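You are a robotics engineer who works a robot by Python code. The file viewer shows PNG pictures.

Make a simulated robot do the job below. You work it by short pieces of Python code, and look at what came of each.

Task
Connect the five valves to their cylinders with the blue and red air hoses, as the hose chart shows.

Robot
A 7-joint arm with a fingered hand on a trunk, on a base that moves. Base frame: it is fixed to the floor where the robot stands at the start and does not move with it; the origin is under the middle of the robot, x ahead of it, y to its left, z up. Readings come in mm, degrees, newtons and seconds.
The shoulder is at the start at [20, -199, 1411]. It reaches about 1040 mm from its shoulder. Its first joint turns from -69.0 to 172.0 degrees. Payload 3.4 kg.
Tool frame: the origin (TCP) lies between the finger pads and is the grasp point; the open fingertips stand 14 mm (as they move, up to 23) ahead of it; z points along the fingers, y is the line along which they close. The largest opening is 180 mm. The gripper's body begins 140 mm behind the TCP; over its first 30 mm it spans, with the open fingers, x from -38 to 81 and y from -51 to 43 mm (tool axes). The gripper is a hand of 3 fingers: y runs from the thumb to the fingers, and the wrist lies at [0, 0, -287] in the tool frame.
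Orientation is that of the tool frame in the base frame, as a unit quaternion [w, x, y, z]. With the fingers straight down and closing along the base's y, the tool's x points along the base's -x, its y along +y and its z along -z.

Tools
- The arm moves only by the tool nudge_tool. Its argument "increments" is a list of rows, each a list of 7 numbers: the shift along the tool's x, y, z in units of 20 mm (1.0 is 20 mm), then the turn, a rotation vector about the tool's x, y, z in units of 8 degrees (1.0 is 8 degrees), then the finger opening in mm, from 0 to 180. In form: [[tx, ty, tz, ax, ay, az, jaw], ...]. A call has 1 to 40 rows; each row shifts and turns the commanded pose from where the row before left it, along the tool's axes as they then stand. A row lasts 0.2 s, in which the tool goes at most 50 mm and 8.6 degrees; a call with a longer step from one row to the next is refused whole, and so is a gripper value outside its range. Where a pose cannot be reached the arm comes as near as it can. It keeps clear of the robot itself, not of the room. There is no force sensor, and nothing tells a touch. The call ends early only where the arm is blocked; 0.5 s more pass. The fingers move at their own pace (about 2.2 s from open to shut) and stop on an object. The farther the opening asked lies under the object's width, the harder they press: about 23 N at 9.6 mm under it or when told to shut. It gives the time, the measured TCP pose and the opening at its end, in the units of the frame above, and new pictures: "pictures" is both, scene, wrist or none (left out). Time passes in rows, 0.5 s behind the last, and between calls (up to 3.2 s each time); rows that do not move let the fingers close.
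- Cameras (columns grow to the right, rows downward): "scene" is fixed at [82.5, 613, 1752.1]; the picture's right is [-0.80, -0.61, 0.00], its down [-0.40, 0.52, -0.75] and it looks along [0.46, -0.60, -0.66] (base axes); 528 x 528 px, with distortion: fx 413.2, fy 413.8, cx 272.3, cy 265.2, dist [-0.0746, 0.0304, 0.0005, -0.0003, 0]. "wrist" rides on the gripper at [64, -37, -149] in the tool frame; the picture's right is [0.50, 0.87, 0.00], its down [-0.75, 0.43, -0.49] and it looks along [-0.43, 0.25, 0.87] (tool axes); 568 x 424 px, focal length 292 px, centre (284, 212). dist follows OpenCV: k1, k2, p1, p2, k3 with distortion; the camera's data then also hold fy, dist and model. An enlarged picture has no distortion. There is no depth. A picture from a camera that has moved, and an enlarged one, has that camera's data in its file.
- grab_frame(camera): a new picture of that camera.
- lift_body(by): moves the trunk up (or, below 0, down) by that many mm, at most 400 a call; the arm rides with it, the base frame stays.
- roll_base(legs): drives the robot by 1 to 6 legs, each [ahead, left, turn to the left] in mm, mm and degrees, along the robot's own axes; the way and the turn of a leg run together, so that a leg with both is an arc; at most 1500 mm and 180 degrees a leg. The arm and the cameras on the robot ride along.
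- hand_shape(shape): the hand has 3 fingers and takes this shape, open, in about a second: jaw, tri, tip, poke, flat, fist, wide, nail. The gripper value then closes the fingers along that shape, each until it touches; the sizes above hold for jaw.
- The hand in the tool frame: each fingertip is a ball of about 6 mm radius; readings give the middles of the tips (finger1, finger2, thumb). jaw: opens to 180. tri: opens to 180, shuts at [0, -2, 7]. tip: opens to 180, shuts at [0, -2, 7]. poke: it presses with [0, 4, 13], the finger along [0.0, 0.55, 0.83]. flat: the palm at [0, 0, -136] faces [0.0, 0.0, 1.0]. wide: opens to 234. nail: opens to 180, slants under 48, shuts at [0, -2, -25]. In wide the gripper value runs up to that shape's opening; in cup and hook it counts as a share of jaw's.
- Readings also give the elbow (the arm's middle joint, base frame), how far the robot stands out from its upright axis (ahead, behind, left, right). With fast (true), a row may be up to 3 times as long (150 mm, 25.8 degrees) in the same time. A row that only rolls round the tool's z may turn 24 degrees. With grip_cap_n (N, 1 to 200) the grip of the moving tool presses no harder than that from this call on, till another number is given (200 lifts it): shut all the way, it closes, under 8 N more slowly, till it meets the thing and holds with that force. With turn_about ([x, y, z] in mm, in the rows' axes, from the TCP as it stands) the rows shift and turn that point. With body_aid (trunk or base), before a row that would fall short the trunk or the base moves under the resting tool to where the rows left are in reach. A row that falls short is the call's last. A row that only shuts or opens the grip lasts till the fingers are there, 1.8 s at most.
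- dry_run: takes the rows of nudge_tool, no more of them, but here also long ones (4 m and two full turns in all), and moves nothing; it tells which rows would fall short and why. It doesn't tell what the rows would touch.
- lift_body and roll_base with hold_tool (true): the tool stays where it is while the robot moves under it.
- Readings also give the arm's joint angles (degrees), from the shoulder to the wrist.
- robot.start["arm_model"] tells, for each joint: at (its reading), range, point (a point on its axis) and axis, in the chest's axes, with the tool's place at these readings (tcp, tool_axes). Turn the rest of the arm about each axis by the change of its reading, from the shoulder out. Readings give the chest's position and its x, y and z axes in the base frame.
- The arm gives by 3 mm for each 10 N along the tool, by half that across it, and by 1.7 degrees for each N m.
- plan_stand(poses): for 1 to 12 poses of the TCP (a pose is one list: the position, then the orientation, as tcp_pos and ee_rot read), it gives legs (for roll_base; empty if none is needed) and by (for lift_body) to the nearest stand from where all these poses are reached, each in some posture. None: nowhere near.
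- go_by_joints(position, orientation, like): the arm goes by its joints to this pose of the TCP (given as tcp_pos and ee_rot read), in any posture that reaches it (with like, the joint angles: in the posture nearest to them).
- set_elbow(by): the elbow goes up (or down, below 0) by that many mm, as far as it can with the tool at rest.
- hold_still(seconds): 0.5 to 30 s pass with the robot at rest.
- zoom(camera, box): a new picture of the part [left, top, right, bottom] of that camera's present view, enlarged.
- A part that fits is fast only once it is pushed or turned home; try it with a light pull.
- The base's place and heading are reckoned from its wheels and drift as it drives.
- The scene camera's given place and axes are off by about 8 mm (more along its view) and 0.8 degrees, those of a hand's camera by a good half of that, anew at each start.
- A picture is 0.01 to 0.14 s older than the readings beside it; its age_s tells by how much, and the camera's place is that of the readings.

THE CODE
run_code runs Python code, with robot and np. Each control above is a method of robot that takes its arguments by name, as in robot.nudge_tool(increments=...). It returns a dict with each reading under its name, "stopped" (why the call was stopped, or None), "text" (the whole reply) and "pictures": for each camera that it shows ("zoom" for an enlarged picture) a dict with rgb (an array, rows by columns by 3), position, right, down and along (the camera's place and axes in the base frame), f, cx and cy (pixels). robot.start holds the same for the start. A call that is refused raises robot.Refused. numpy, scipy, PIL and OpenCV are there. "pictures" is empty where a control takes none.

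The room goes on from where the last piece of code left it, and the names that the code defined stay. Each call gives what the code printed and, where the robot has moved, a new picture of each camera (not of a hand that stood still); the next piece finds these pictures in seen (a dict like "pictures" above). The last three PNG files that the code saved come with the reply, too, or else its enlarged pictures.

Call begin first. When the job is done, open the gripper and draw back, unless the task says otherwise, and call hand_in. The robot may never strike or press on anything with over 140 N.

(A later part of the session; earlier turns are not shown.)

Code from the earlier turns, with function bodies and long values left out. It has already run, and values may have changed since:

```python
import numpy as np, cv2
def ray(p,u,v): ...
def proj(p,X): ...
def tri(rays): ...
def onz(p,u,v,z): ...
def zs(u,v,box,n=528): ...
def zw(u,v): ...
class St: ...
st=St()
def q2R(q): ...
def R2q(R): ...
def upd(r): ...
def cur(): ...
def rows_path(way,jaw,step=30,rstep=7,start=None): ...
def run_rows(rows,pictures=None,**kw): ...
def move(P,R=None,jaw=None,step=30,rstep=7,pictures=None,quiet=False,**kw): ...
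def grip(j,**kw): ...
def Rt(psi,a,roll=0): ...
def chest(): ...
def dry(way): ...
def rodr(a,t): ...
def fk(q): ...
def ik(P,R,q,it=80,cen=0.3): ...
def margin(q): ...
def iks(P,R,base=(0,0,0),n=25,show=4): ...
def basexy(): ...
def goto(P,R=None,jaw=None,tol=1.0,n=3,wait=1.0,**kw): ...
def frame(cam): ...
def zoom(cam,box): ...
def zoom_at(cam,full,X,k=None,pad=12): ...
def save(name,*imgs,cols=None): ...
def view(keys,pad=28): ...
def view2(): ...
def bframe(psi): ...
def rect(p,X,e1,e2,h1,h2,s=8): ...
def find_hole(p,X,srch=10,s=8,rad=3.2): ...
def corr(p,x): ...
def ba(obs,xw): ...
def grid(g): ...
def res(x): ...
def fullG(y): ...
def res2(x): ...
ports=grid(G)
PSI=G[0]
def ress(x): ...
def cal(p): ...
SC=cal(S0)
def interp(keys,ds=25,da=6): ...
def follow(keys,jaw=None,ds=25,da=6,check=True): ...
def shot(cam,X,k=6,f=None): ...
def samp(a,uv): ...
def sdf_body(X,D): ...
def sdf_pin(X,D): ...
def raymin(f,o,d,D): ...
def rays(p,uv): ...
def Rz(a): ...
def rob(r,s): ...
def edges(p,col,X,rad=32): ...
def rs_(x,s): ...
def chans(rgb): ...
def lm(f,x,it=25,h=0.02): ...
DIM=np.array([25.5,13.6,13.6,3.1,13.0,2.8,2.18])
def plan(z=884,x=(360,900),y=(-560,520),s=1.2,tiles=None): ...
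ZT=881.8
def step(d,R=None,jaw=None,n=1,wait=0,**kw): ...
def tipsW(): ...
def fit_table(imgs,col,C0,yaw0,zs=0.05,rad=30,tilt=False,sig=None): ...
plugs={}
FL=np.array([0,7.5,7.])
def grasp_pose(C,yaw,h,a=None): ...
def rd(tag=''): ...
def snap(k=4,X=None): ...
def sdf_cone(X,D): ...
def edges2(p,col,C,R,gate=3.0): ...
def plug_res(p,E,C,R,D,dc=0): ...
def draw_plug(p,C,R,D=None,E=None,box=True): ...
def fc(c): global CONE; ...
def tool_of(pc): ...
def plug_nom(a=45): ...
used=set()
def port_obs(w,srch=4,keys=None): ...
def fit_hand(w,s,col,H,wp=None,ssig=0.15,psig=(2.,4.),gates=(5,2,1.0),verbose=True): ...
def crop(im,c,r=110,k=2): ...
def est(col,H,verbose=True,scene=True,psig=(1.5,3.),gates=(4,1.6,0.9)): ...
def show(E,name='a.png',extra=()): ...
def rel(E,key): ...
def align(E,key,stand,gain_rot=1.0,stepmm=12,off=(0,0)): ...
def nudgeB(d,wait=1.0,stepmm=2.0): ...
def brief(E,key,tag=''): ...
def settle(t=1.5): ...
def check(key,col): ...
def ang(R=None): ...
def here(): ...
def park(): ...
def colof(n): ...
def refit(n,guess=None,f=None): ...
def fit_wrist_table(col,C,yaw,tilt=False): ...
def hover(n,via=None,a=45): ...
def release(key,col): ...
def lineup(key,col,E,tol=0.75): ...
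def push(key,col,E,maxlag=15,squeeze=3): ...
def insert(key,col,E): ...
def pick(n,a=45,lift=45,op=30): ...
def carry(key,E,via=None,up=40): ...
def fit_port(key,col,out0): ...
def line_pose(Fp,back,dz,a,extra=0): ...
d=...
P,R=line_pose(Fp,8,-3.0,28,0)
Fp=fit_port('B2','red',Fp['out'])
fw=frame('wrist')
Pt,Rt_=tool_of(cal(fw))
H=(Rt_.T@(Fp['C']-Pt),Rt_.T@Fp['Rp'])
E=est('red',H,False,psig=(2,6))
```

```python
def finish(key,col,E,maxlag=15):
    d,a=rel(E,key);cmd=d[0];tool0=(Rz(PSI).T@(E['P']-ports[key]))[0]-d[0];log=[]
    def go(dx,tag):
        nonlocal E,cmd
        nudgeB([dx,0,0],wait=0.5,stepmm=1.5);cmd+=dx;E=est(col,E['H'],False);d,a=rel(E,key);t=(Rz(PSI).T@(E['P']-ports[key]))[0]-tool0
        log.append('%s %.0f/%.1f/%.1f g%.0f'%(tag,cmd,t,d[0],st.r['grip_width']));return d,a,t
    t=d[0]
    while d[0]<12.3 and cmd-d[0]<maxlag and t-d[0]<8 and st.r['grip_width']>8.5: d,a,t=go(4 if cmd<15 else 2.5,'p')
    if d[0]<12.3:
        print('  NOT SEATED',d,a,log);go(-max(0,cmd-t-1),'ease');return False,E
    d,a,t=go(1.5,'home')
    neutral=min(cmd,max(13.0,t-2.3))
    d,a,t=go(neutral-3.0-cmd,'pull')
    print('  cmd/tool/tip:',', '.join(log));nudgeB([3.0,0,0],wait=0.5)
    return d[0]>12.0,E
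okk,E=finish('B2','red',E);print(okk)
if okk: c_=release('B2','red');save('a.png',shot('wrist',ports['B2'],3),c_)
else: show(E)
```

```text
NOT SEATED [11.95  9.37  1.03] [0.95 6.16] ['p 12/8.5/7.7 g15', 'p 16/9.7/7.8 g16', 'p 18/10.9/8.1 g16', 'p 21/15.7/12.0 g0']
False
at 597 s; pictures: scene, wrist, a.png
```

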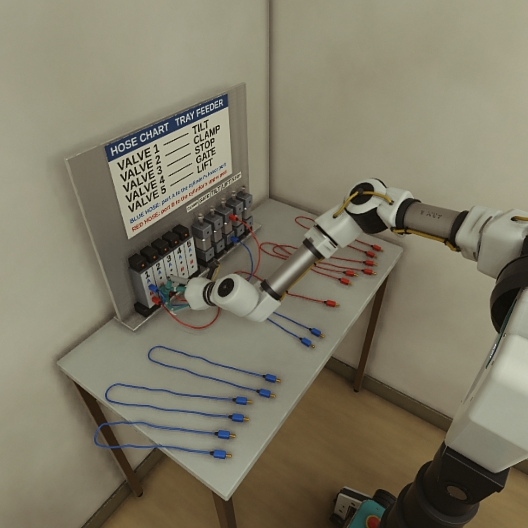

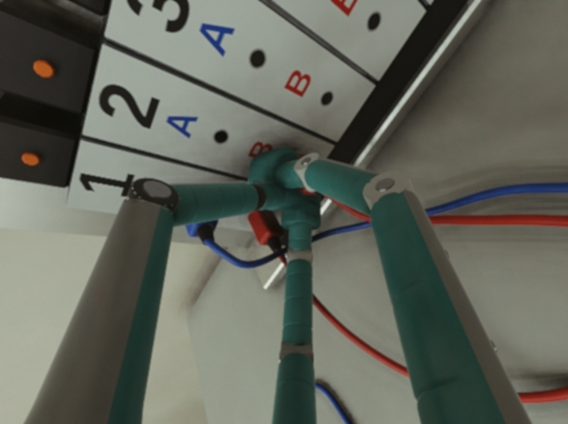

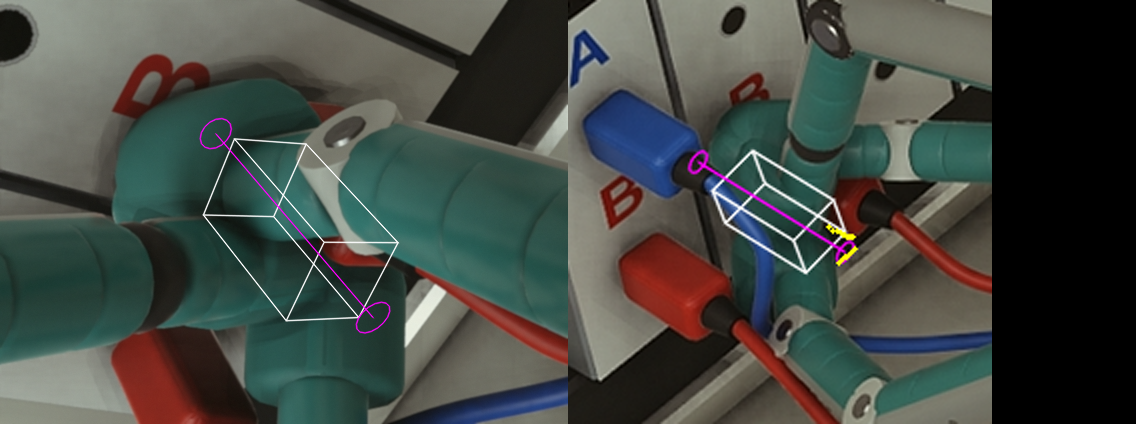

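```python
rd();print((tipsW()-ports['B2'])@Rz(PSI));print(st.r['chest axes'],st.r['robot x, y, heading'])
save('a.png',shot('scene',ports['B2']-[30,0,0],6))
```

```text
tcp [815.4 148.7 951.4] grip 0.0 tips [ -3.7 -13.8   3.2   1.   11.2   6.6   0.    8.1   2. ]
[[ -9.36  12.25  16.72]
 [-17.98   7.55  -7.  ]
 [-20.61   8.51  -2.1 ]]
[[1.0, 0.0063, -0.0077], [-0.0063, 1.0, -0.0007], [0.0077, 0.0008, 1.0]] [-0.4, 151.6, 0.6]
at 597 s; pictures: a.png
```

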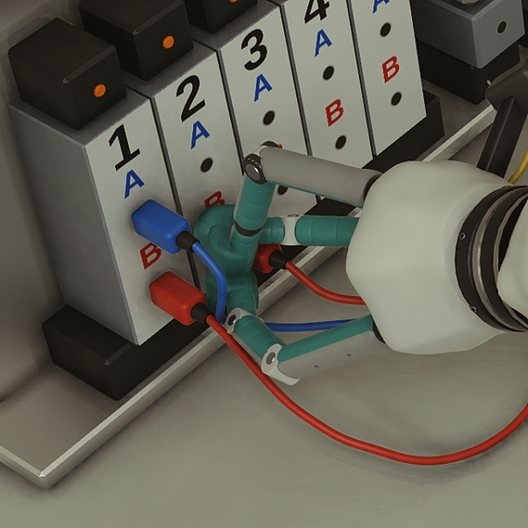

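```python
st.jaw=16;nudgeB([-6,0,16],stepmm=3);rd()
grip(28);nudgeB([-25,0,18],stepmm=8);rd()
Fp=fit_port('B2','red',5.0);c_=check('B1','red');c_=check('A1','blue');show(Fp)
```

```text
tcp [810.3 138.4 964.7] grip 15.2 tips [ 12.1   7.2   6.3 -12.4   6.7   8.    0.3 -14.4   8.2]
 tcp [785.8 136.5 984.4] grip 28.2 tips [ 16.9   9.7   7.7 -17.8  10.6   6.7  -0.5 -20.8   6.7]
in port B2 out 5.13 [-0.03 -0.09] rot [12.15 -1.26 -0.96] 3
check B1 out by 0.06 +-0.17 [ 0.49 -0.28 -1.31 -1.1  -0.55] [86, 0, 23]
check A1 out by 0.44 +-0.16 [ 0.28 -0.16 -4.35 -1.19 -0.07] [119, 0, 44]
at 603 s; pictures: scene, wrist, a.png
```

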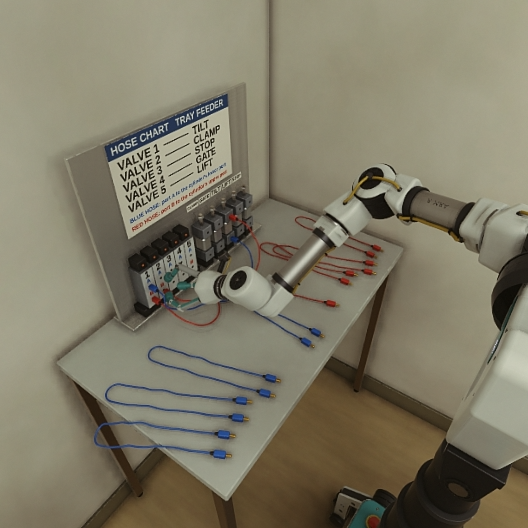

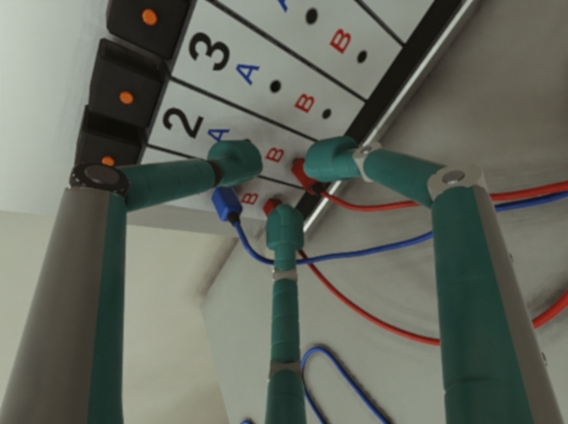

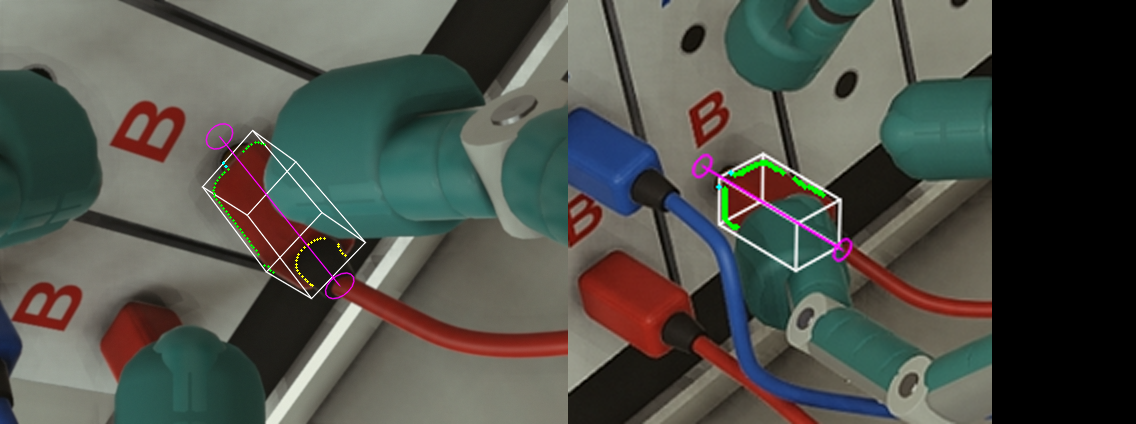

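```python
def fork_pose(Fp,behind,a=30,op=9,dz=0.0):
    R=Rt(PSI,a);r=6+op/2;F=Fp['C']-Fp['Rp'][:,0]*(DIM[0]/2+behind)+np.array([0,0,dz]);return F-R@np.array([0,r/2,7.]),R
def forkline(Fp,op=9): return Rz(PSI).T@(Fp['P']+Fp['R']@np.array([0,3+op/4,7.])-(Fp['C']-Fp['Rp'][:,0]*DIM[0]/2))
P,R=fork_pose(Fp,8,dz=14);run_rows(rows_path([(P,R)],24,step=6,rstep=2,start=(Fp['P'],Fp['R'])));st.jaw=24;settle(1)
Fp=fit_port('B2','red',Fp['out']);print(forkline(Fp))
P,R=fork_pose(Fp,8);run_rows(rows_path([(P,R)],24,step=4,rstep=2,start=(Fp['P'],Fp['R'])));settle(1)
Fp=fit_port('B2','red',Fp['out']);e=forkline(Fp);print(e)
nudgeB(np.array([-8,0,0])-e)
for j in (16,12,9): grip(j);settle(0.5);rd(j)
Fp=fit_port('B2','red',Fp['out']);print(forkline(Fp));show(Fp)
```

```text
in port B2 out 5.37 [0.17 0.14] rot [14.85 -1.44 -0.54] 2
[-9.66  0.8  13.49]
in port B2 out 5.71 [0.88 0.74] rot [22.45 -1.52  1.07] 3
[-6.71  1.18  0.1 ]
16 tcp [791.3 138.6 953.4] grip 16.6 tips [ 13.4   8.1   6.9 -12.9   6.6   7.7  -0.2 -14.6   6.4]
12 tcp [791.2 138.7 953.3] grip 11.3 tips [ 11.2   5.8   6.8 -10.9   5.9   8.4  -0.2 -12.2   6.9]
9 tcp [790.9 138.6 953.4] grip 8.8 tips [ 9.4  3.8  7.  -7.6  3.8  7.7  0.1 -8.   5. ]
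in port B2 out 6.04 [0.46 0.01] rot [21.76  5.28 -2.78] 3
[-8.67 -0.84 -3.55]
at 614 s; pictures: scene, wrist, a.png
```

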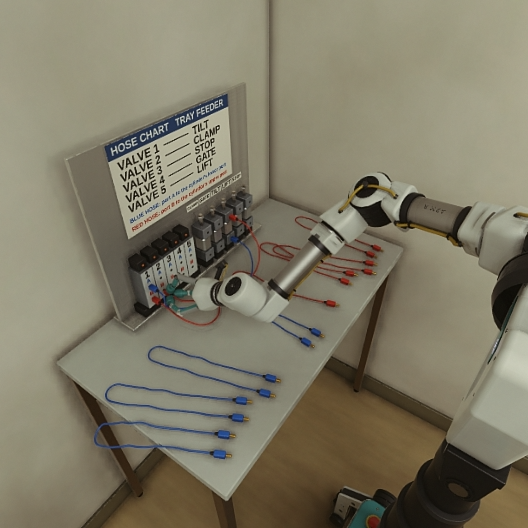

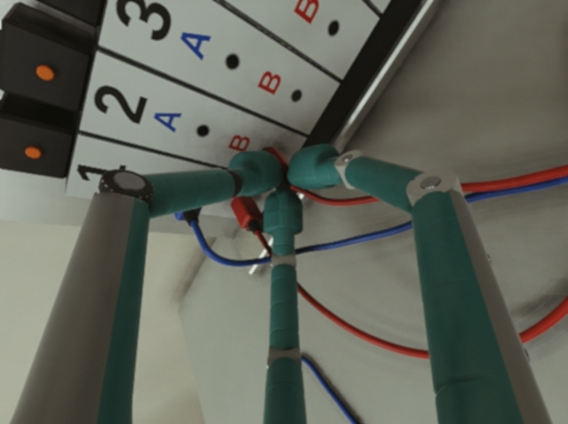

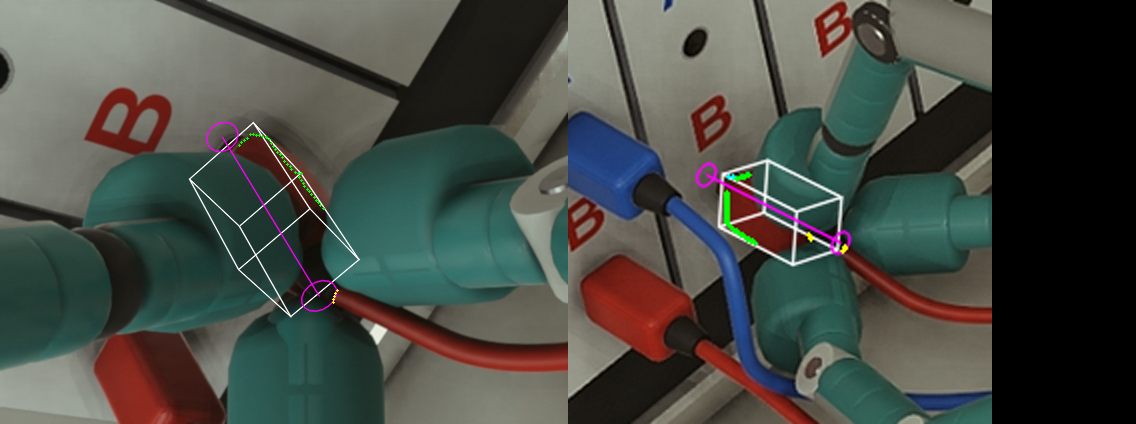

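```python
def tool_now():
    fw=frame('wrist');fw['cam']='wrist';wp=shot('wrist',cur()[0]+[30,-15,25],1.8,f=fw);po=port_obs(wp)
    def f(x):
        c=corr(wp,x);out=[x[:3]/0.7,x[3:]/0.08]
        if po:
            X=np.array([ports[k] for k,_ in po]);d=(X-c['position'])@c['along'];out.append(rob(((np.atleast_2d(proj(c,X))-np.array([u for _,u in po]))*d[:,None]/c['f']).ravel(),0.2)/0.06)
        return np.concatenate(out)
    x,r,A=lm(f,np.zeros(6));return tool_of(corr(wp,x))
def tips_rel(key):
    P,R=tool_now();return (P+np.array(st.r['fingertips'])@R.T-ports[key])@Rz(PSI),(P-ports[key])@Rz(PSI)
t,p0=tips_rel('B2');print(t.ravel(),p0);cmd=0
ims=[]
for i in range(6):
    nudgeB([3,0,0],wait=0.5,stepmm=1.5);cmd+=3;t,p=tips_rel('B2');print(cmd,'tool',p-p0,'tips',t.ravel(),'g',st.r['grip_width'])
    s=shot('scene',ports['B2']-[20,0,0],6);ims.append(crop(s['rgb'],proj(s,ports['B2']-[20,0,0]),70,3))
    if t[:2,0].mean()>-30 or abs(p[1]-p0[1])>3: break
save('a.png',*ims,cols=3)
```

```text
[-39.45  -8.84   0.87 -38.71   8.16   0.53 -35.2    0.42  12.09] [-43.53   0.59   7.67]
3 tool [ 2.09 -0.53 -0.21] tips [-37.83  -8.96   0.23 -37.62   8.44  -0.03 -32.06  -0.61  12.3 ] g 8.7
6 tool [ 4.23 -0.69 -0.18] tips [-36.36  -8.52  -0.86 -36.16  10.08  -0.9  -27.35  -0.08  13.48] g 9.0
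9 tool [ 5.78 -1.49 -0.41] tips [-35.29 -11.42  -2.45 -32.99   9.06  -1.39 -25.81  -0.9   13.25] g 8.0
12 tool [ 6.39 -1.3  -0.76] tips [-34.48 -12.02  -1.44 -33.53   9.07  -1.3  -25.19  -0.71  12.88] g 9.0
15 tool [15.77 -2.09  0.47] tips [-21.69 -12.14   3.18 -24.87  10.59  -2.95 -15.84  -1.49  14.18] g 7.7
at 621 s; pictures: scene, wrist, a.png
```

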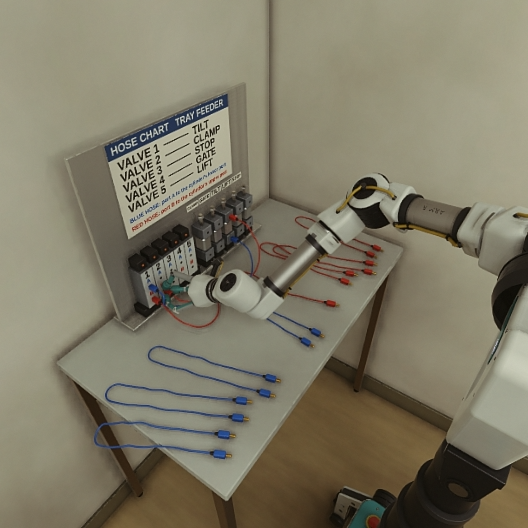

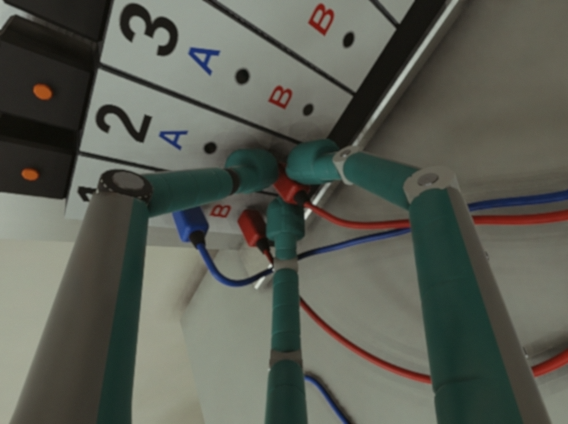

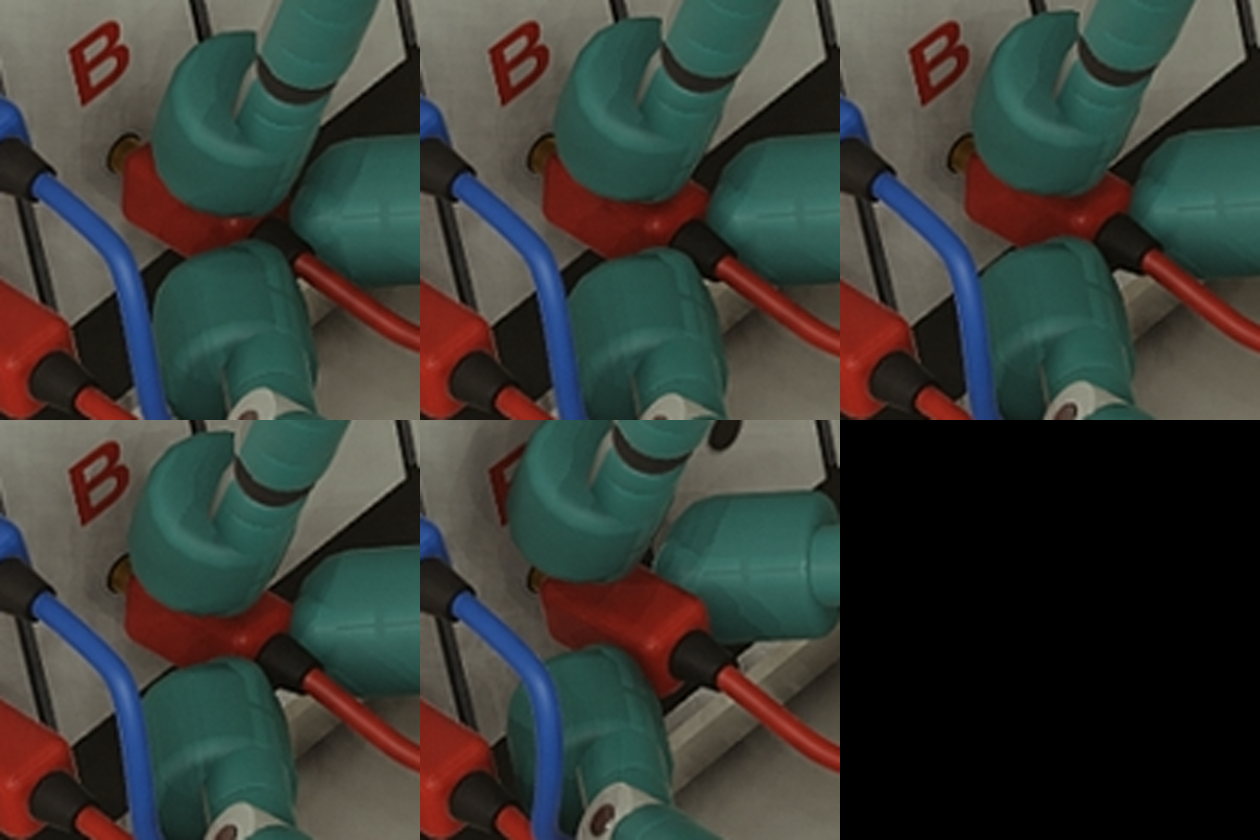

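```python
grip(24);nudgeB([-14,1.5,0],stepmm=4);nudgeB([-18,0,14],stepmm=6)
Fp=fit_port('B2','red',5.1);im0=Fp['ims']
def thumb_pose(key,out,gap,a=36,op=7,h=7.2):
    R=Rt(PSI,a);F=ports[key]+Rz(PSI)@np.array([-(out+26+6+gap),0,h]);return F-R@np.array([0,-(6+op/2),7.]),R
P,R=thumb_pose('B2',Fp['out'],2.5);run_rows(rows_path([(P+[0,0,12],R)],24,step=5,rstep=2,start=(Fp['P'],Fp['R'])));settle(0.8)
run_rows(rows_path([(P,R)],24,step=4,rstep=2,start=tool_now()));settle(0.8)
Pn,Rn=tool_now();print(P-Pn);step(P-Pn);
for j in (16,11,7): grip(j);settle(0.5);rd(j)
t,p0=tips_rel('B2');print(t.ravel(),p0)
s=shot('scene',ports['B2']-[20,0,0],6);save('a.png',im0[0],crop(s['rgb'],proj(s,ports['B2']-[20,0,0]),70,3))
```

```text
in port B2 out 5.09 [-0.09  0.07] rot [-2.18 -0.86  0.32] 4
[-0.18 -0.53 -0.82]
16 tcp [783.1 138.3 948.1] grip 14.9 tips [ 11.5   7.3   7.3 -13.7   8.2   8.2  -0.2 -14.5   8. ]
11 tcp [783.2 138.2 948.2] grip 11.4 tips [ 10.    7.    7.1 -11.4   6.2   6.8   1.  -11.7   7.1]
7 tcp [783.  138.3 948.3] grip 6.3 tips [ 8.9  4.8  6.8 -8.4  5.2  6.7  0.3 -9.8  7.8]
[-48.31  -8.74  -4.12 -48.66   8.56  -4.32 -38.93  -0.16   7.14] [-51.     0.12   3.8 ]
at 636 s; pictures: scene, wrist, a.png
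```

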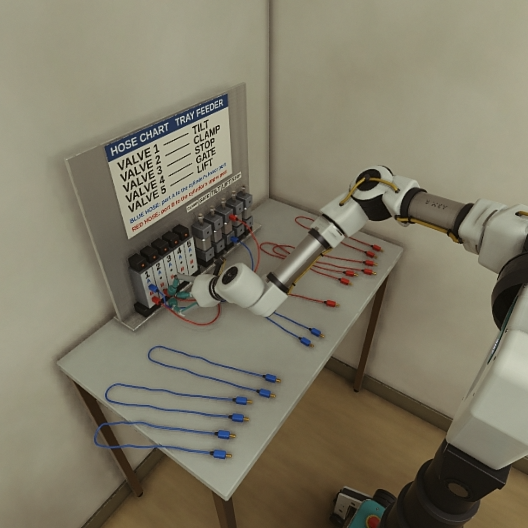

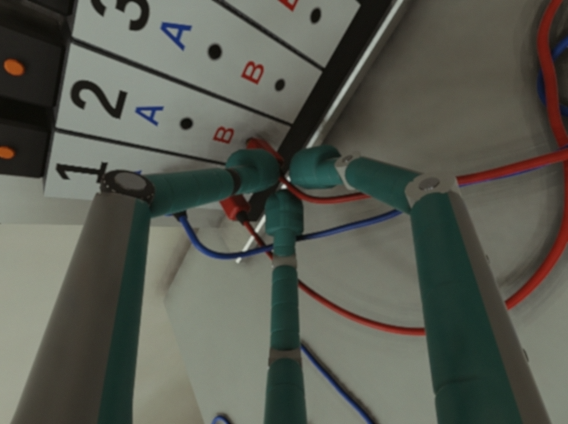

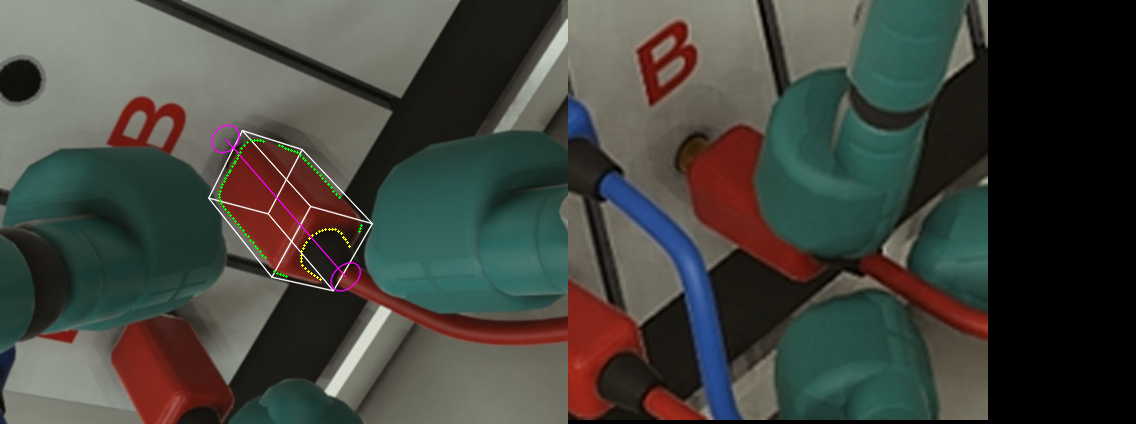

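```python
cmd=0;ims=[]
for i in range(9):
    nudgeB([2.5,0,0],wait=0.5,stepmm=1.5);cmd+=2.5;t,p=tips_rel('B2');print(cmd,'tool',p-p0,'tips',t.ravel(),'g',st.r['grip_width'])
    s=shot('scene',ports['B2']-[20,0,0],6);ims.append(crop(s['rgb'],proj(s,ports['B2']-[20,0,0]),70,2))
    if t[2,0]>-31.5 or abs(t[2,1])>4 or t[2,2]>10.5: break
save('a.png',*ims,cols=4)
```

```text
2.5 tool [ 1.72 -0.03 -0.02] tips [-46.59  -8.77  -4.14 -46.96   8.53  -4.34 -38.25  -0.49   7.37] g 6.3
5.0 tool [ 1.9  -0.65 -0.74] tips [-46.42  -9.38  -4.87 -46.8    7.92  -5.06 -38.77  -0.3    6.53] g 7.7
7.5 tool [ 2.59 -0.05 -1.07] tips [-45.73  -8.79  -5.21 -46.11   8.51  -5.39 -38.63   0.89   5.6 ] g 6.9
10.0 tool [ 2.98  0.41 -1.1 ] tips [-45.35  -8.32  -5.24 -45.72   8.98  -5.42 -37.5   -0.04   4.52] g 7.2
12.5 tool [ 3.79  0.34 -0.71] tips [-44.53  -8.38  -4.85 -44.92   8.92  -5.01 -37.57   0.38   6.44] g 7.3
15.0 tool [ 4.25  0.52 -0.27] tips [-44.08  -8.2   -4.42 -44.46   9.1   -4.58 -37.6    0.96   5.86] g 7.2
17.5 tool [ 6.3   0.69 -0.09] tips [-42.04  -8.05  -4.22 -42.4    9.25  -4.41 -37.16   1.22   5.37] g 8.4
20.0 tool [13.18  0.68  1.45] tips [-34.1   -8.55  -3.8  -35.31   9.54  -3.12 -29.34   0.61   9.09] g 9.7
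at 647 s; pictures: scene, wrist, a.png
```

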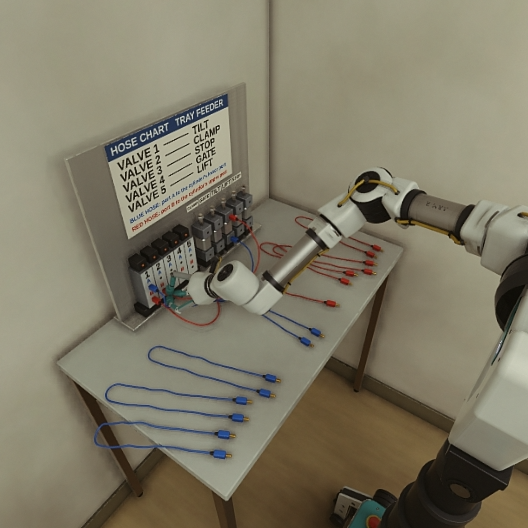

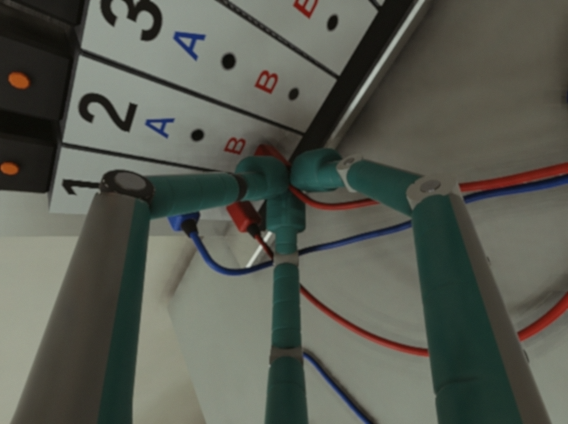

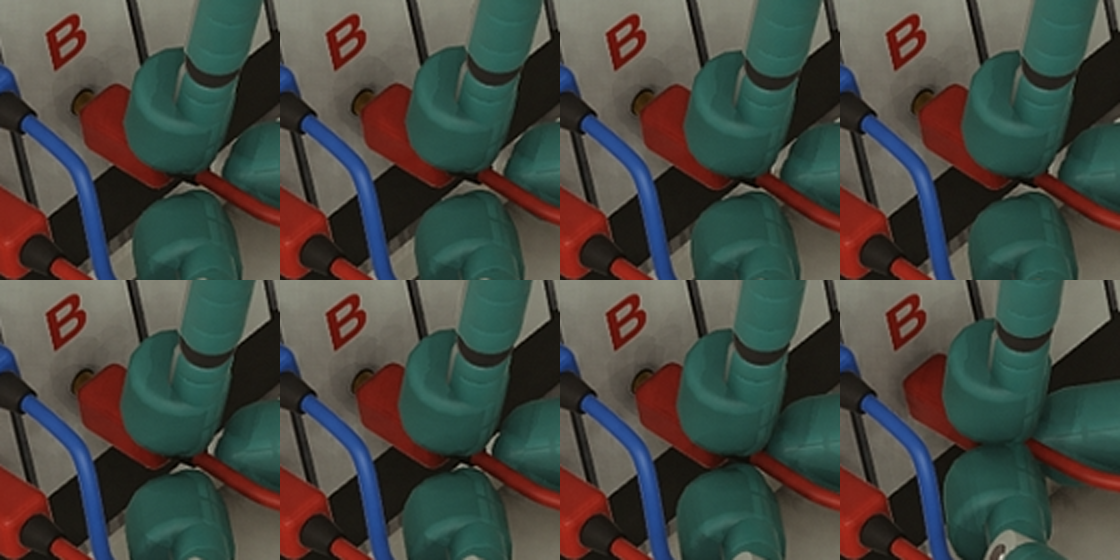

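```python
nudgeB([1,0,0],wait=0.5);nudgeB([-14,0,0],wait=0.5,stepmm=3);grip(25)
p,R=cur();step(-R[:,2]*20,n=3);step([-40,0,55],n=4);settle(0.8)
Fp=fit_port('B2','red',0.2)
park()
cs=[check(k,c) for k,c in (('A1','blue'),('B1','red'),('B2','red'))]
save('a.png',plan(s=0.9))
```

```text
in port B2 out 0.23 [-0.05  0.33] rot [ 1.26  1.03 -0.01] 4
followed to [ 717.4   38.8 1220.5] elb [ 306. -285. 1432.] q [ 111.   44. -116.  120.   39.  -64.  -88.]
check A1 out by 0.33 +-0.16 [ 0.27 -0.16 -4.69 -1.05 -0.17] [119, 0, 44]
check B1 out by 0.14 +-0.18 [ 0.42 -0.24 -1.22 -0.98 -0.53] [87, 0, 26]
check B2 out by -0.15 +-0.16 [-0.24  0.16 -0.72 -0.32  0.9 ] [89, 0, 27]
at 659 s; pictures: scene, wrist, a.png
```

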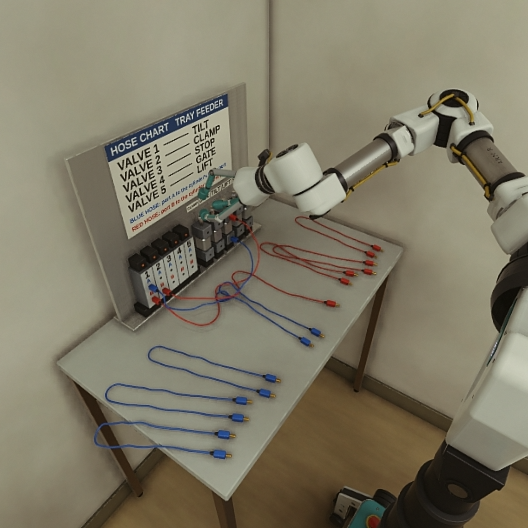

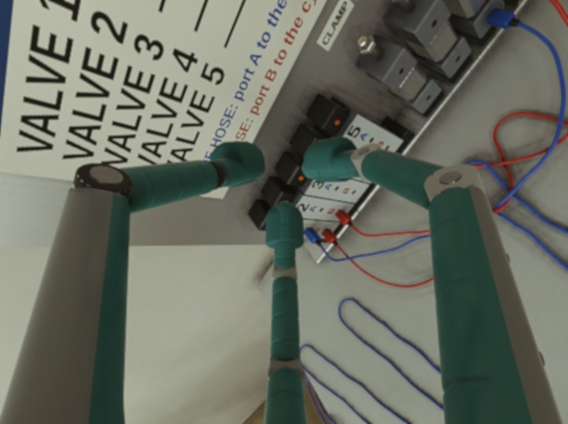

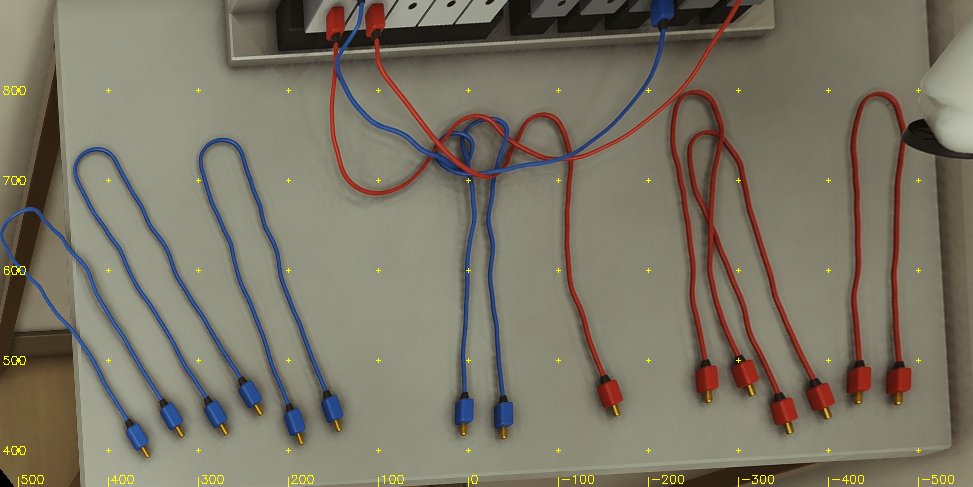

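```python
z=cal(zoom('scene',[340,350,460,470]));z2=cal(zoom('scene',[225,130,325,230]))
im=z['rgb'].copy()
n,l,u=bframe(PSI)
for y0,col in ((-560,(255,0,0)),(-600,(0,255,0)),(-640,(0,0,255))):
    pts=proj(z,[np.array([400,y0,0])+n*t for t in (-500,200)]);cv2.line(im,tuple(pts[0].astype(int)),tuple(pts[1].astype(int)),col,1)
save('a.png',im,z2)
print(np.round([onz(SC,*a,ZT) for a in ((404,249),(270,198))]))
```

```text
[[ 401. -536.  882.]
 [ 963. -510.  882.]]
at 659 s; pictures: a.png
```

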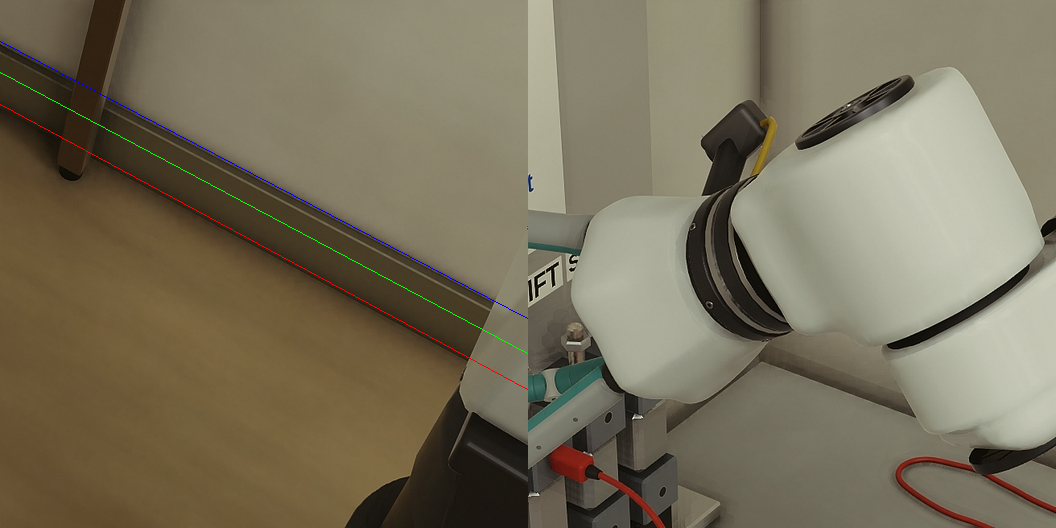

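```python
def trial(base,poses):
    out=[]
    for nm,P,R,q0 in poses:
        q,e,pts=ik(np.array(P,float)-np.array(base),R,q0,it=50,cen=0.1)
        out.append('%s e%.0f m%.0f q6 %.0f ey %.0f'%(nm,e,margin(q),q[5],pts[3][1]+base[1]))
    print(base,' | '.join(out))
qp=[84,36,-112,60,116,-105,25];qi=[88,25,-124,95,20,-55,-70];qm=[92,10,-108,70,93,-97,-21]
poses=[('r3R',*grasp_pose(plugs['r3R']['C'],-160,7),qp),('r4R',*grasp_pose(plugs['r4R']['C'],-159,7),qp),('r5R',*grasp_pose(plugs['r5R']['C'],-156,7),qp),('mid',[550,-250,1030],Rt(-90,60),qm),('B3',[812,101,955],Rt(3,35),qi),('B5',[812,21,955],Rt(3,35),qi)]
for base in [(0,156,-70),(0,30,-70),(60,30,-70),(110,30,-70),(110,80,-70),(110,30,0),(60,-20,-70)]: trial(base,poses)
```

```text
(0, 156, -70) r3R e0 m7 q6 -108 ey -236 | r4R e0 m9 q6 -106 ey -274 | r5R e17 m9 q6 -101 ey -191 | mid e0 m16 q6 -99 ey -335 | B3 e0 m47 q6 -52 ey -185 | B5 e0 m47 q6 -46 ey -239
(0, 30, -70) r3R e0 m8 q6 -107 ey -328 | r4R e0 m9 q6 -106 ey -384 | r5R e0 m9 q6 -106 ey -383 | mid e0 m17 q6 -98 ey -386 | B3 e0 m33 q6 -57 ey -205 | B5 e0 m44 q6 -54 ey -275
(60, 30, -70) r3R e0 m11 q6 -104 ey -383 | r4R e0 m11 q6 -104 ey -433 | r5R e0 m10 q6 -105 ey -442 | mid e0 m16 q6 -99 ey -411 | B3 e0 m38 q6 -66 ey -236 | B5 e0 m46 q6 -62 ey -306
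(110, 30, -70) r3R e0 m13 q6 -102 ey -417 | r4R e0 m12 q6 -103 ey -464 | r5R e0 m11 q6 -104 ey -476 | mid e0 m13 q6 -100 ey -427 | B3 e0 m40 q6 -73 ey -254 | B5 e0 m43 q6 -69 ey -324
(110, 80, -70) r3R e0 m12 q6 -103 ey -388 | r4R e0 m11 q6 -104 ey -428 | r5R e0 m11 q6 -104 ey -433 | mid e0 m12 q6 -102 ey -415 | B3 e0 m44 q6 -70 ey -249 | B5 e0 m40 q6 -65 ey -315
(110, 30, 0) r3R e0 m16 q6 -99 ey -398 | r4R e0 m16 q6 -99 ey -445 | r5R e0 m16 q6 -99 ey -455 | mid e0 m16 q6 -99 ey -425 | B3 e0 m38 q6 -67 ey -240 | B5 e0 m46 q6 -64 ey -310
(60, -20, -70) r3R e0 m12 q6 -103 ey -409 | r4R e0 m12 q6 -103 ey -465 | r5R e0 m10 q6 -105 ey -481 | mid e0 m17 q6 -98 ey -419 | B3 e0 m31 q6 -67 ey -239 | B5 e0 m42 q6 -65 ey -313
at 659 s; pictures: none, as the robot has not moved
```

```python
def thumb_push(key,col,out0):
    """plug rests in the hole, hand open and near: push it home with the thumb"""
    Fp=fit_port(key,col,out0)
    if Fp['out']<1.0: return True
    if Fp['out']>9.5: print('too far out');show(Fp);return False
    P,R=thumb_pose(key,Fp['out'],2.5);st.jaw=24
    run_rows(rows_path([(P+[0,0,12],R)],24,step=6,rstep=2,start=(Fp['P'],Fp['R'])));settle(0.8)
    run_rows(rows_path([(P,R)],24,step=4,rstep=2,start=tool_now()));settle(0.8)
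    Pn,Rn=tool_now();step(P-Pn)
    for j in (16,11,7): grip(j);settle(0.5)
    t,p0=tips_rel(key);print('  thumb at',t[2]);cmd=0;log=[];done=False
    for i in range(11):
        dx=5 if i<2 else 2.5
        nudgeB([dx,0,0],wait=0.5,stepmm=1.5);cmd+=dx;t,p=tips_rel(key);log.append('%.0f/%.1f/%.1f'%(cmd,p[0]-p0[0],t[2,0]))
        if t[2,0]>-33.0: done=True;break
        if abs(t[2,1])>4.5 or t[2,2]>11 or cmd-(p[0]-p0[0])>17: break
    print('  thumb push cmd/tool/thumb',log,t[2])
    if done: nudgeB([1,0,0],wait=0.5);cmd+=1
    nudgeB([-(cmd-(p[0]-p0[0]))-5,0,0],wait=0.5,stepmm=3);grip(25)
    return done
def push(key,col,E,squeeze=3):
    d,a=rel(E,key);cmd=d[0];tool0=(Rz(PSI).T@(E['P']-ports[key]))[0]-d[0];log=[]
    def go(dx,tag,lat=(0,0)):
        nonlocal E,cmd
        nudgeB([dx,*lat],wait=0.5,stepmm=1.5);cmd+=dx;E=est(col,E['H'],False);d,a=rel(E,key);t=(Rz(PSI).T@(E['P']-ports[key]))[0]-tool0
        log.append('%s %.0f/%.1f/%.1f g%.0f'%(tag,cmd,t,d[0],st.r['grip_width']));return d,a,t
    d,a,t=go(4.5-cmd,'enter',-0.5*d[1:])
    if d[0]<1.8 or np.hypot(d[1],d[2])>1.5:
        print('  NOT ENTERED',d,a,log);go(-8,'back');return 'out',E
    used.add(key)
    d,a,t=go(4,'p')
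    firm=st.r['grip_width']>9
    if firm and squeeze is not None: grip(squeeze)
    while d[0]<12.3 and cmd-t<(7.0 if firm else 3.0) and t-d[0]<(3.6 if firm else 2.0) and (st.r['grip_width']>8.5 or not firm):
        d,a,t=go(3.5 if cmd<15 else 2.5,'p')
    if d[0]<12.3:
        print('  at detent',d,a,', '.join(log));nudgeB([-max(0,cmd-t-0.5),0,0],wait=0.5);return 'detent',E
    d,a,t=go(1.5,'home')
    neutral=min(cmd,max(13.0,t-2.3))
    d,a,t=go(neutral-3.0-cmd,'pull')
    print('  cmd/tool/tip:',', '.join(log));nudgeB([3.0,0,0],wait=0.5)
    return ('seated' if d[0]>12.0 else 'detent'),E
def insert(key,col,E):
    E=est(col,E['H'],False,psig=(2,4),gates=(5,2,1));brief(E,key,'far')
    align(E,key,25);settle(1)
    E=est(col,E['H'],False);d,a=brief(E,key,'25mm');st.pre=E
    if E['sd'].max()>1.0 or np.hypot(d[1],d[2])>4.5 or np.abs(a).max()>4.5: print('DOUBT');show(E);return False,E
    E=lineup(key,col,E);st.pre=E
    s_,E=push(key,col,E)
    if s_=='out' or st.r['grip_width']<2: show(E);return False,E
    if s_=='detent':
        d,a=rel(E,key);grip(24);nudgeB([-14,0,2],stepmm=4);nudgeB([-14,0,12],stepmm=6)
        if not thumb_push(key,col,13-d[0]): return False,E
    c_=release(key,col);save('a.png',cv2.resize(st.pre['ims'][0],None,fx=.75,fy=.75),cv2.resize(crop(st.pre['ims'][1],proj(st.pre['raw'][1],st.pre['C']),106,2),None,fx=.75,fy=.75),cv2.resize(c_,None,fx=.75,fy=.75))
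    return True,E
refit('r3R');refit('r3L');refit('r4L');refit('r4R')
if hover('r3R'):
    print(st.r['stands out'])
    E=pick('r3R',op=26);show(E)
```

```text
r3R [ 482.74 -302.02  888.8 ] -159.5 182 232 moved [-0.25  0.08  0.  ]
r3L [ 476.93 -260.09  888.8 ] -174.8 177 230 moved [0.04 0.02 0.  ]
r4L [ 441.38 -344.99  888.8 ] -162.7 180 237 moved [ 0.02 -0.02  0.  ]
r4R [ 457.39 -385.42  888.8 ] -158.4 176 285 moved [ 0.23 -0.05  0.  ]
followed to [ 488.3 -297.9  933.4] elb [ 346. -255. 1302.] q [  88.   38. -120.   63.  105. -107.    3.]
[739.0, 279.0, 271.0, 500.0]
 plug [ 484.17 -304.18  888.76] -159.2 109 line [-6.25  0.96 12.98]
 plug [ 483.29 -304.05  888.8 ] -159.5 106 line [-3.25 -0.3   6.57]
 line [-4.49  0.71 -1.3 ] 85
 held: H [-0.4   1.75 11.62] [-0.14  5.55 -0.09] grip 11.0 [  9.5   3.9   7.2 -12.1   5.5   7.   -0.5  -5.8   4.9]
at 684 s; pictures: scene, wrist, a.png
```

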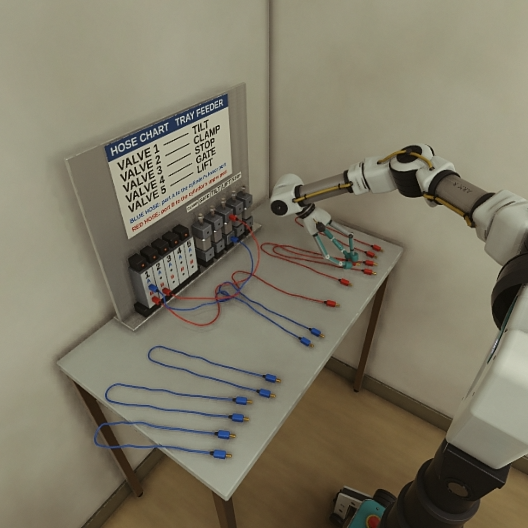

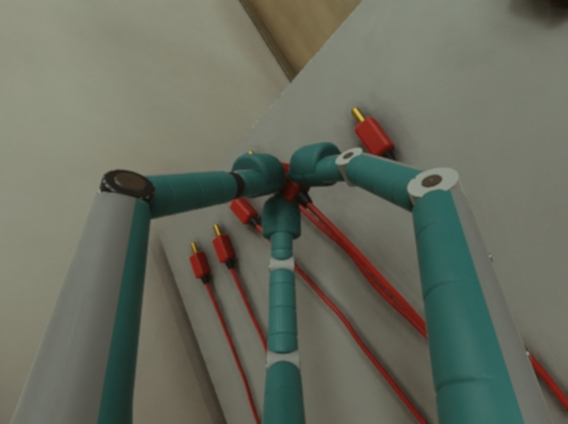

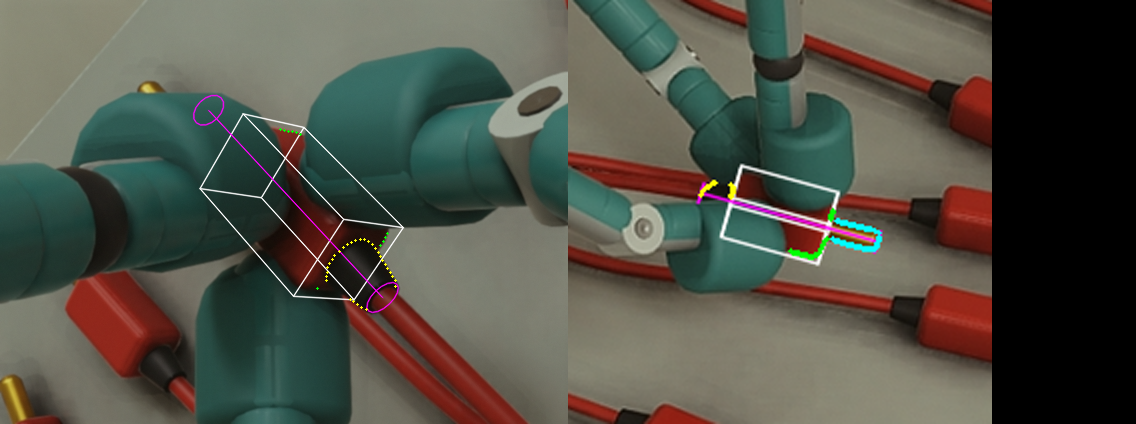

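```python
if carry('B3',E):
    okk,E=insert('B3','red',E);print(okk)
```

```text
followed to [763.1  95.5 987.4] elb [ 375. -203. 1322.] q [  92.   28. -127.   99.   18.  -54.  -68.]
far tip [-36.97   0.5   31.57] ang [1.4  2.12] | H [-1.26  2.78 14.37] [-2.32  6.41  1.58] | tool [-72.61  -1.44  41.38] sd 0.41 np 4 grip 10.0
25mm tip [-26.87  -0.48  -3.27] ang [-0.48 -2.53] | H [-1.21  2.73 14.55] [-2.69  9.34  1.27] | tool [-62.37  -1.2    9.01] sd 0.47 np 4 grip 10.1
7mm tip [-5.75  0.17  0.18] ang [ 0.53 -0.11] | H [-1.17  2.98 14.62] [-3.11  9.32  1.75] | tool [-41.64  -1.06  11.19] sd 0.44 np 3 grip 9.7
  line [-3.04 -0.18 -0.37] [ 0.69 -1.06] sd 0.49
  cmd/tool/tip: enter 4/3.8/3.2 g11, p 8/7.7/6.9 g11, p 12/9.0/6.8 g11, p 16/10.9/7.8 g11, p 18/13.9/10.8 g10, p 20/15.5/12.4 g9, home 22/15.9/12.7 g9, pull 11/13.7/12.5 g8
check B3 out by 0.11 +-0.18 [-0.33  0.24 -6.52 -0.37  1.03] [88, 0, 28]
True
at 719 s; pictures: scene, wrist, a.png
```

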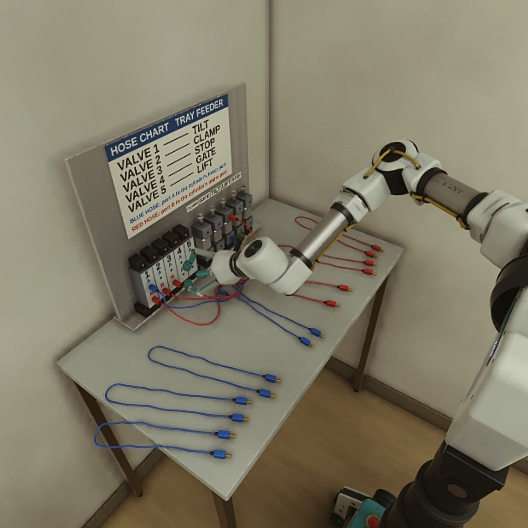

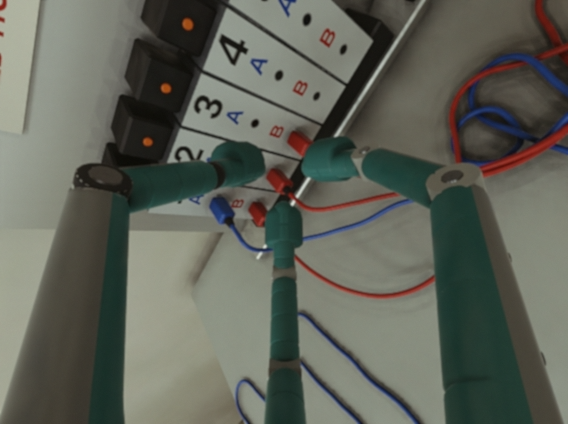

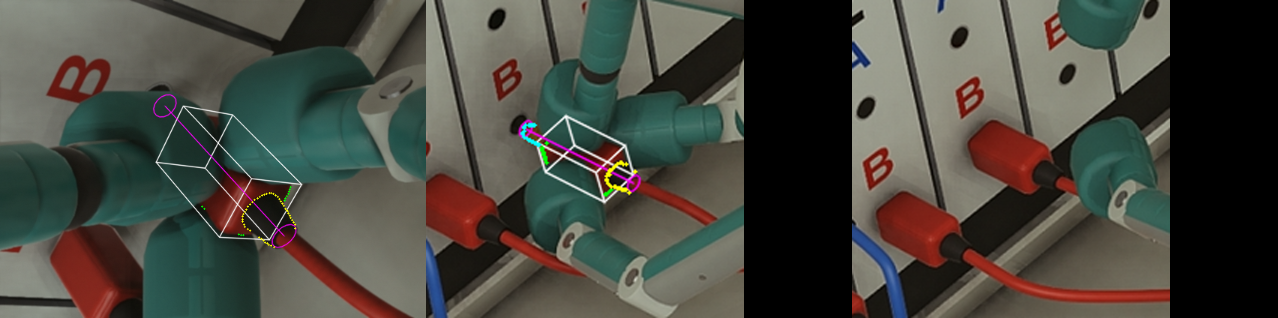

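```python
park()
save('a.png',plan(s=1.3,y=(-540,240)))
```

```text
followed to [ 722.3   40.3 1221.7] elb [ 310. -287. 1442.] q [ 113.   43. -118.  119.   39.  -62.  -86.]
at 722 s; pictures: scene, wrist, a.png
```

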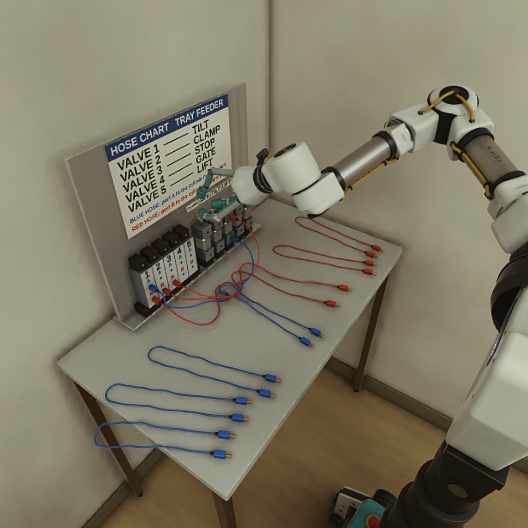

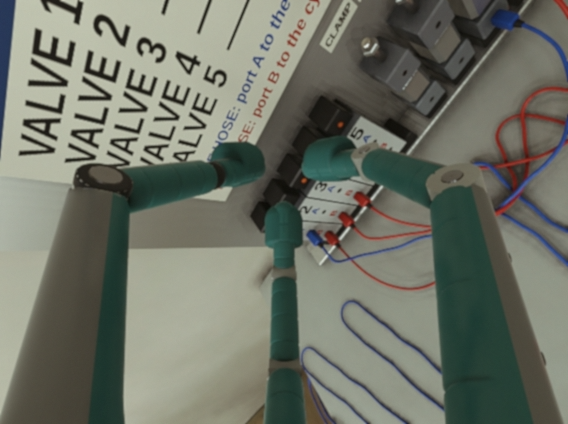

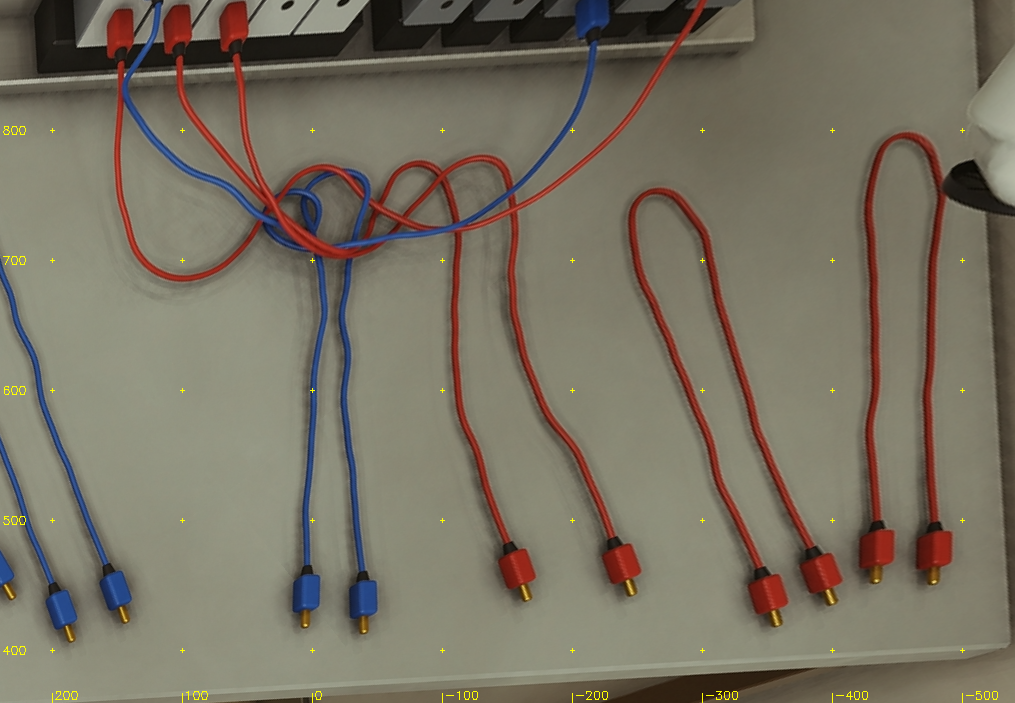

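```python
refit('r2L',(466,-155,-160));refit('r3L',(468,-233,-160));refit('r4L');refit('r4R')
if hover('r4R'):
    print(st.r['stands out'],st.r['robot x, y, heading']);p,R=cur();print('wrist',p-R[:,2]*287)
    E=pick('r4R',op=28);show(E)
```

```text
r2L [ 460.62 -152.8   888.8 ] -160.4 179 179 moved [-14.   20.8   0. ]
r3L [ 464.61 -232.88  888.8 ] -159.9 174 174 moved [-12.32  27.22   0.  ]
r4L [ 441.39 -344.96  888.8 ] -162.5 180 237 moved [0.01 0.02 0.  ]
r4R [ 457.41 -385.48  888.8 ] -158.4 176 284 moved [ 0.02 -0.06  0.  ]
followed to [ 460.9 -386.7  931.1] elb [ 317. -290. 1310.] q [  88.   44. -123.   62.  101. -104.   -6.]
[709.0, 279.0, 271.0, 582.0] [-0.6, 151.6, 0.6]
wrist [ 650.63 -312.81 1133.23]
 plug [ 457.82 -388.18  888.72] -158.5 104 line [-5.37 -0.81 12.77]
 plug [ 457.49 -387.79  888.75] -158.6 115 line [-4.46  0.29  7.68]
 line [-4.76  0.34  1.18] 85
 held: H [-0.02  2.85 11.28] [-0.13  7.97 -0.02] grip 12.2 [  9.5   4.5   5.6 -10.6   5.3   5.    0.   -5.1   4.7]
at 747 s; pictures: scene, wrist, a.png
```

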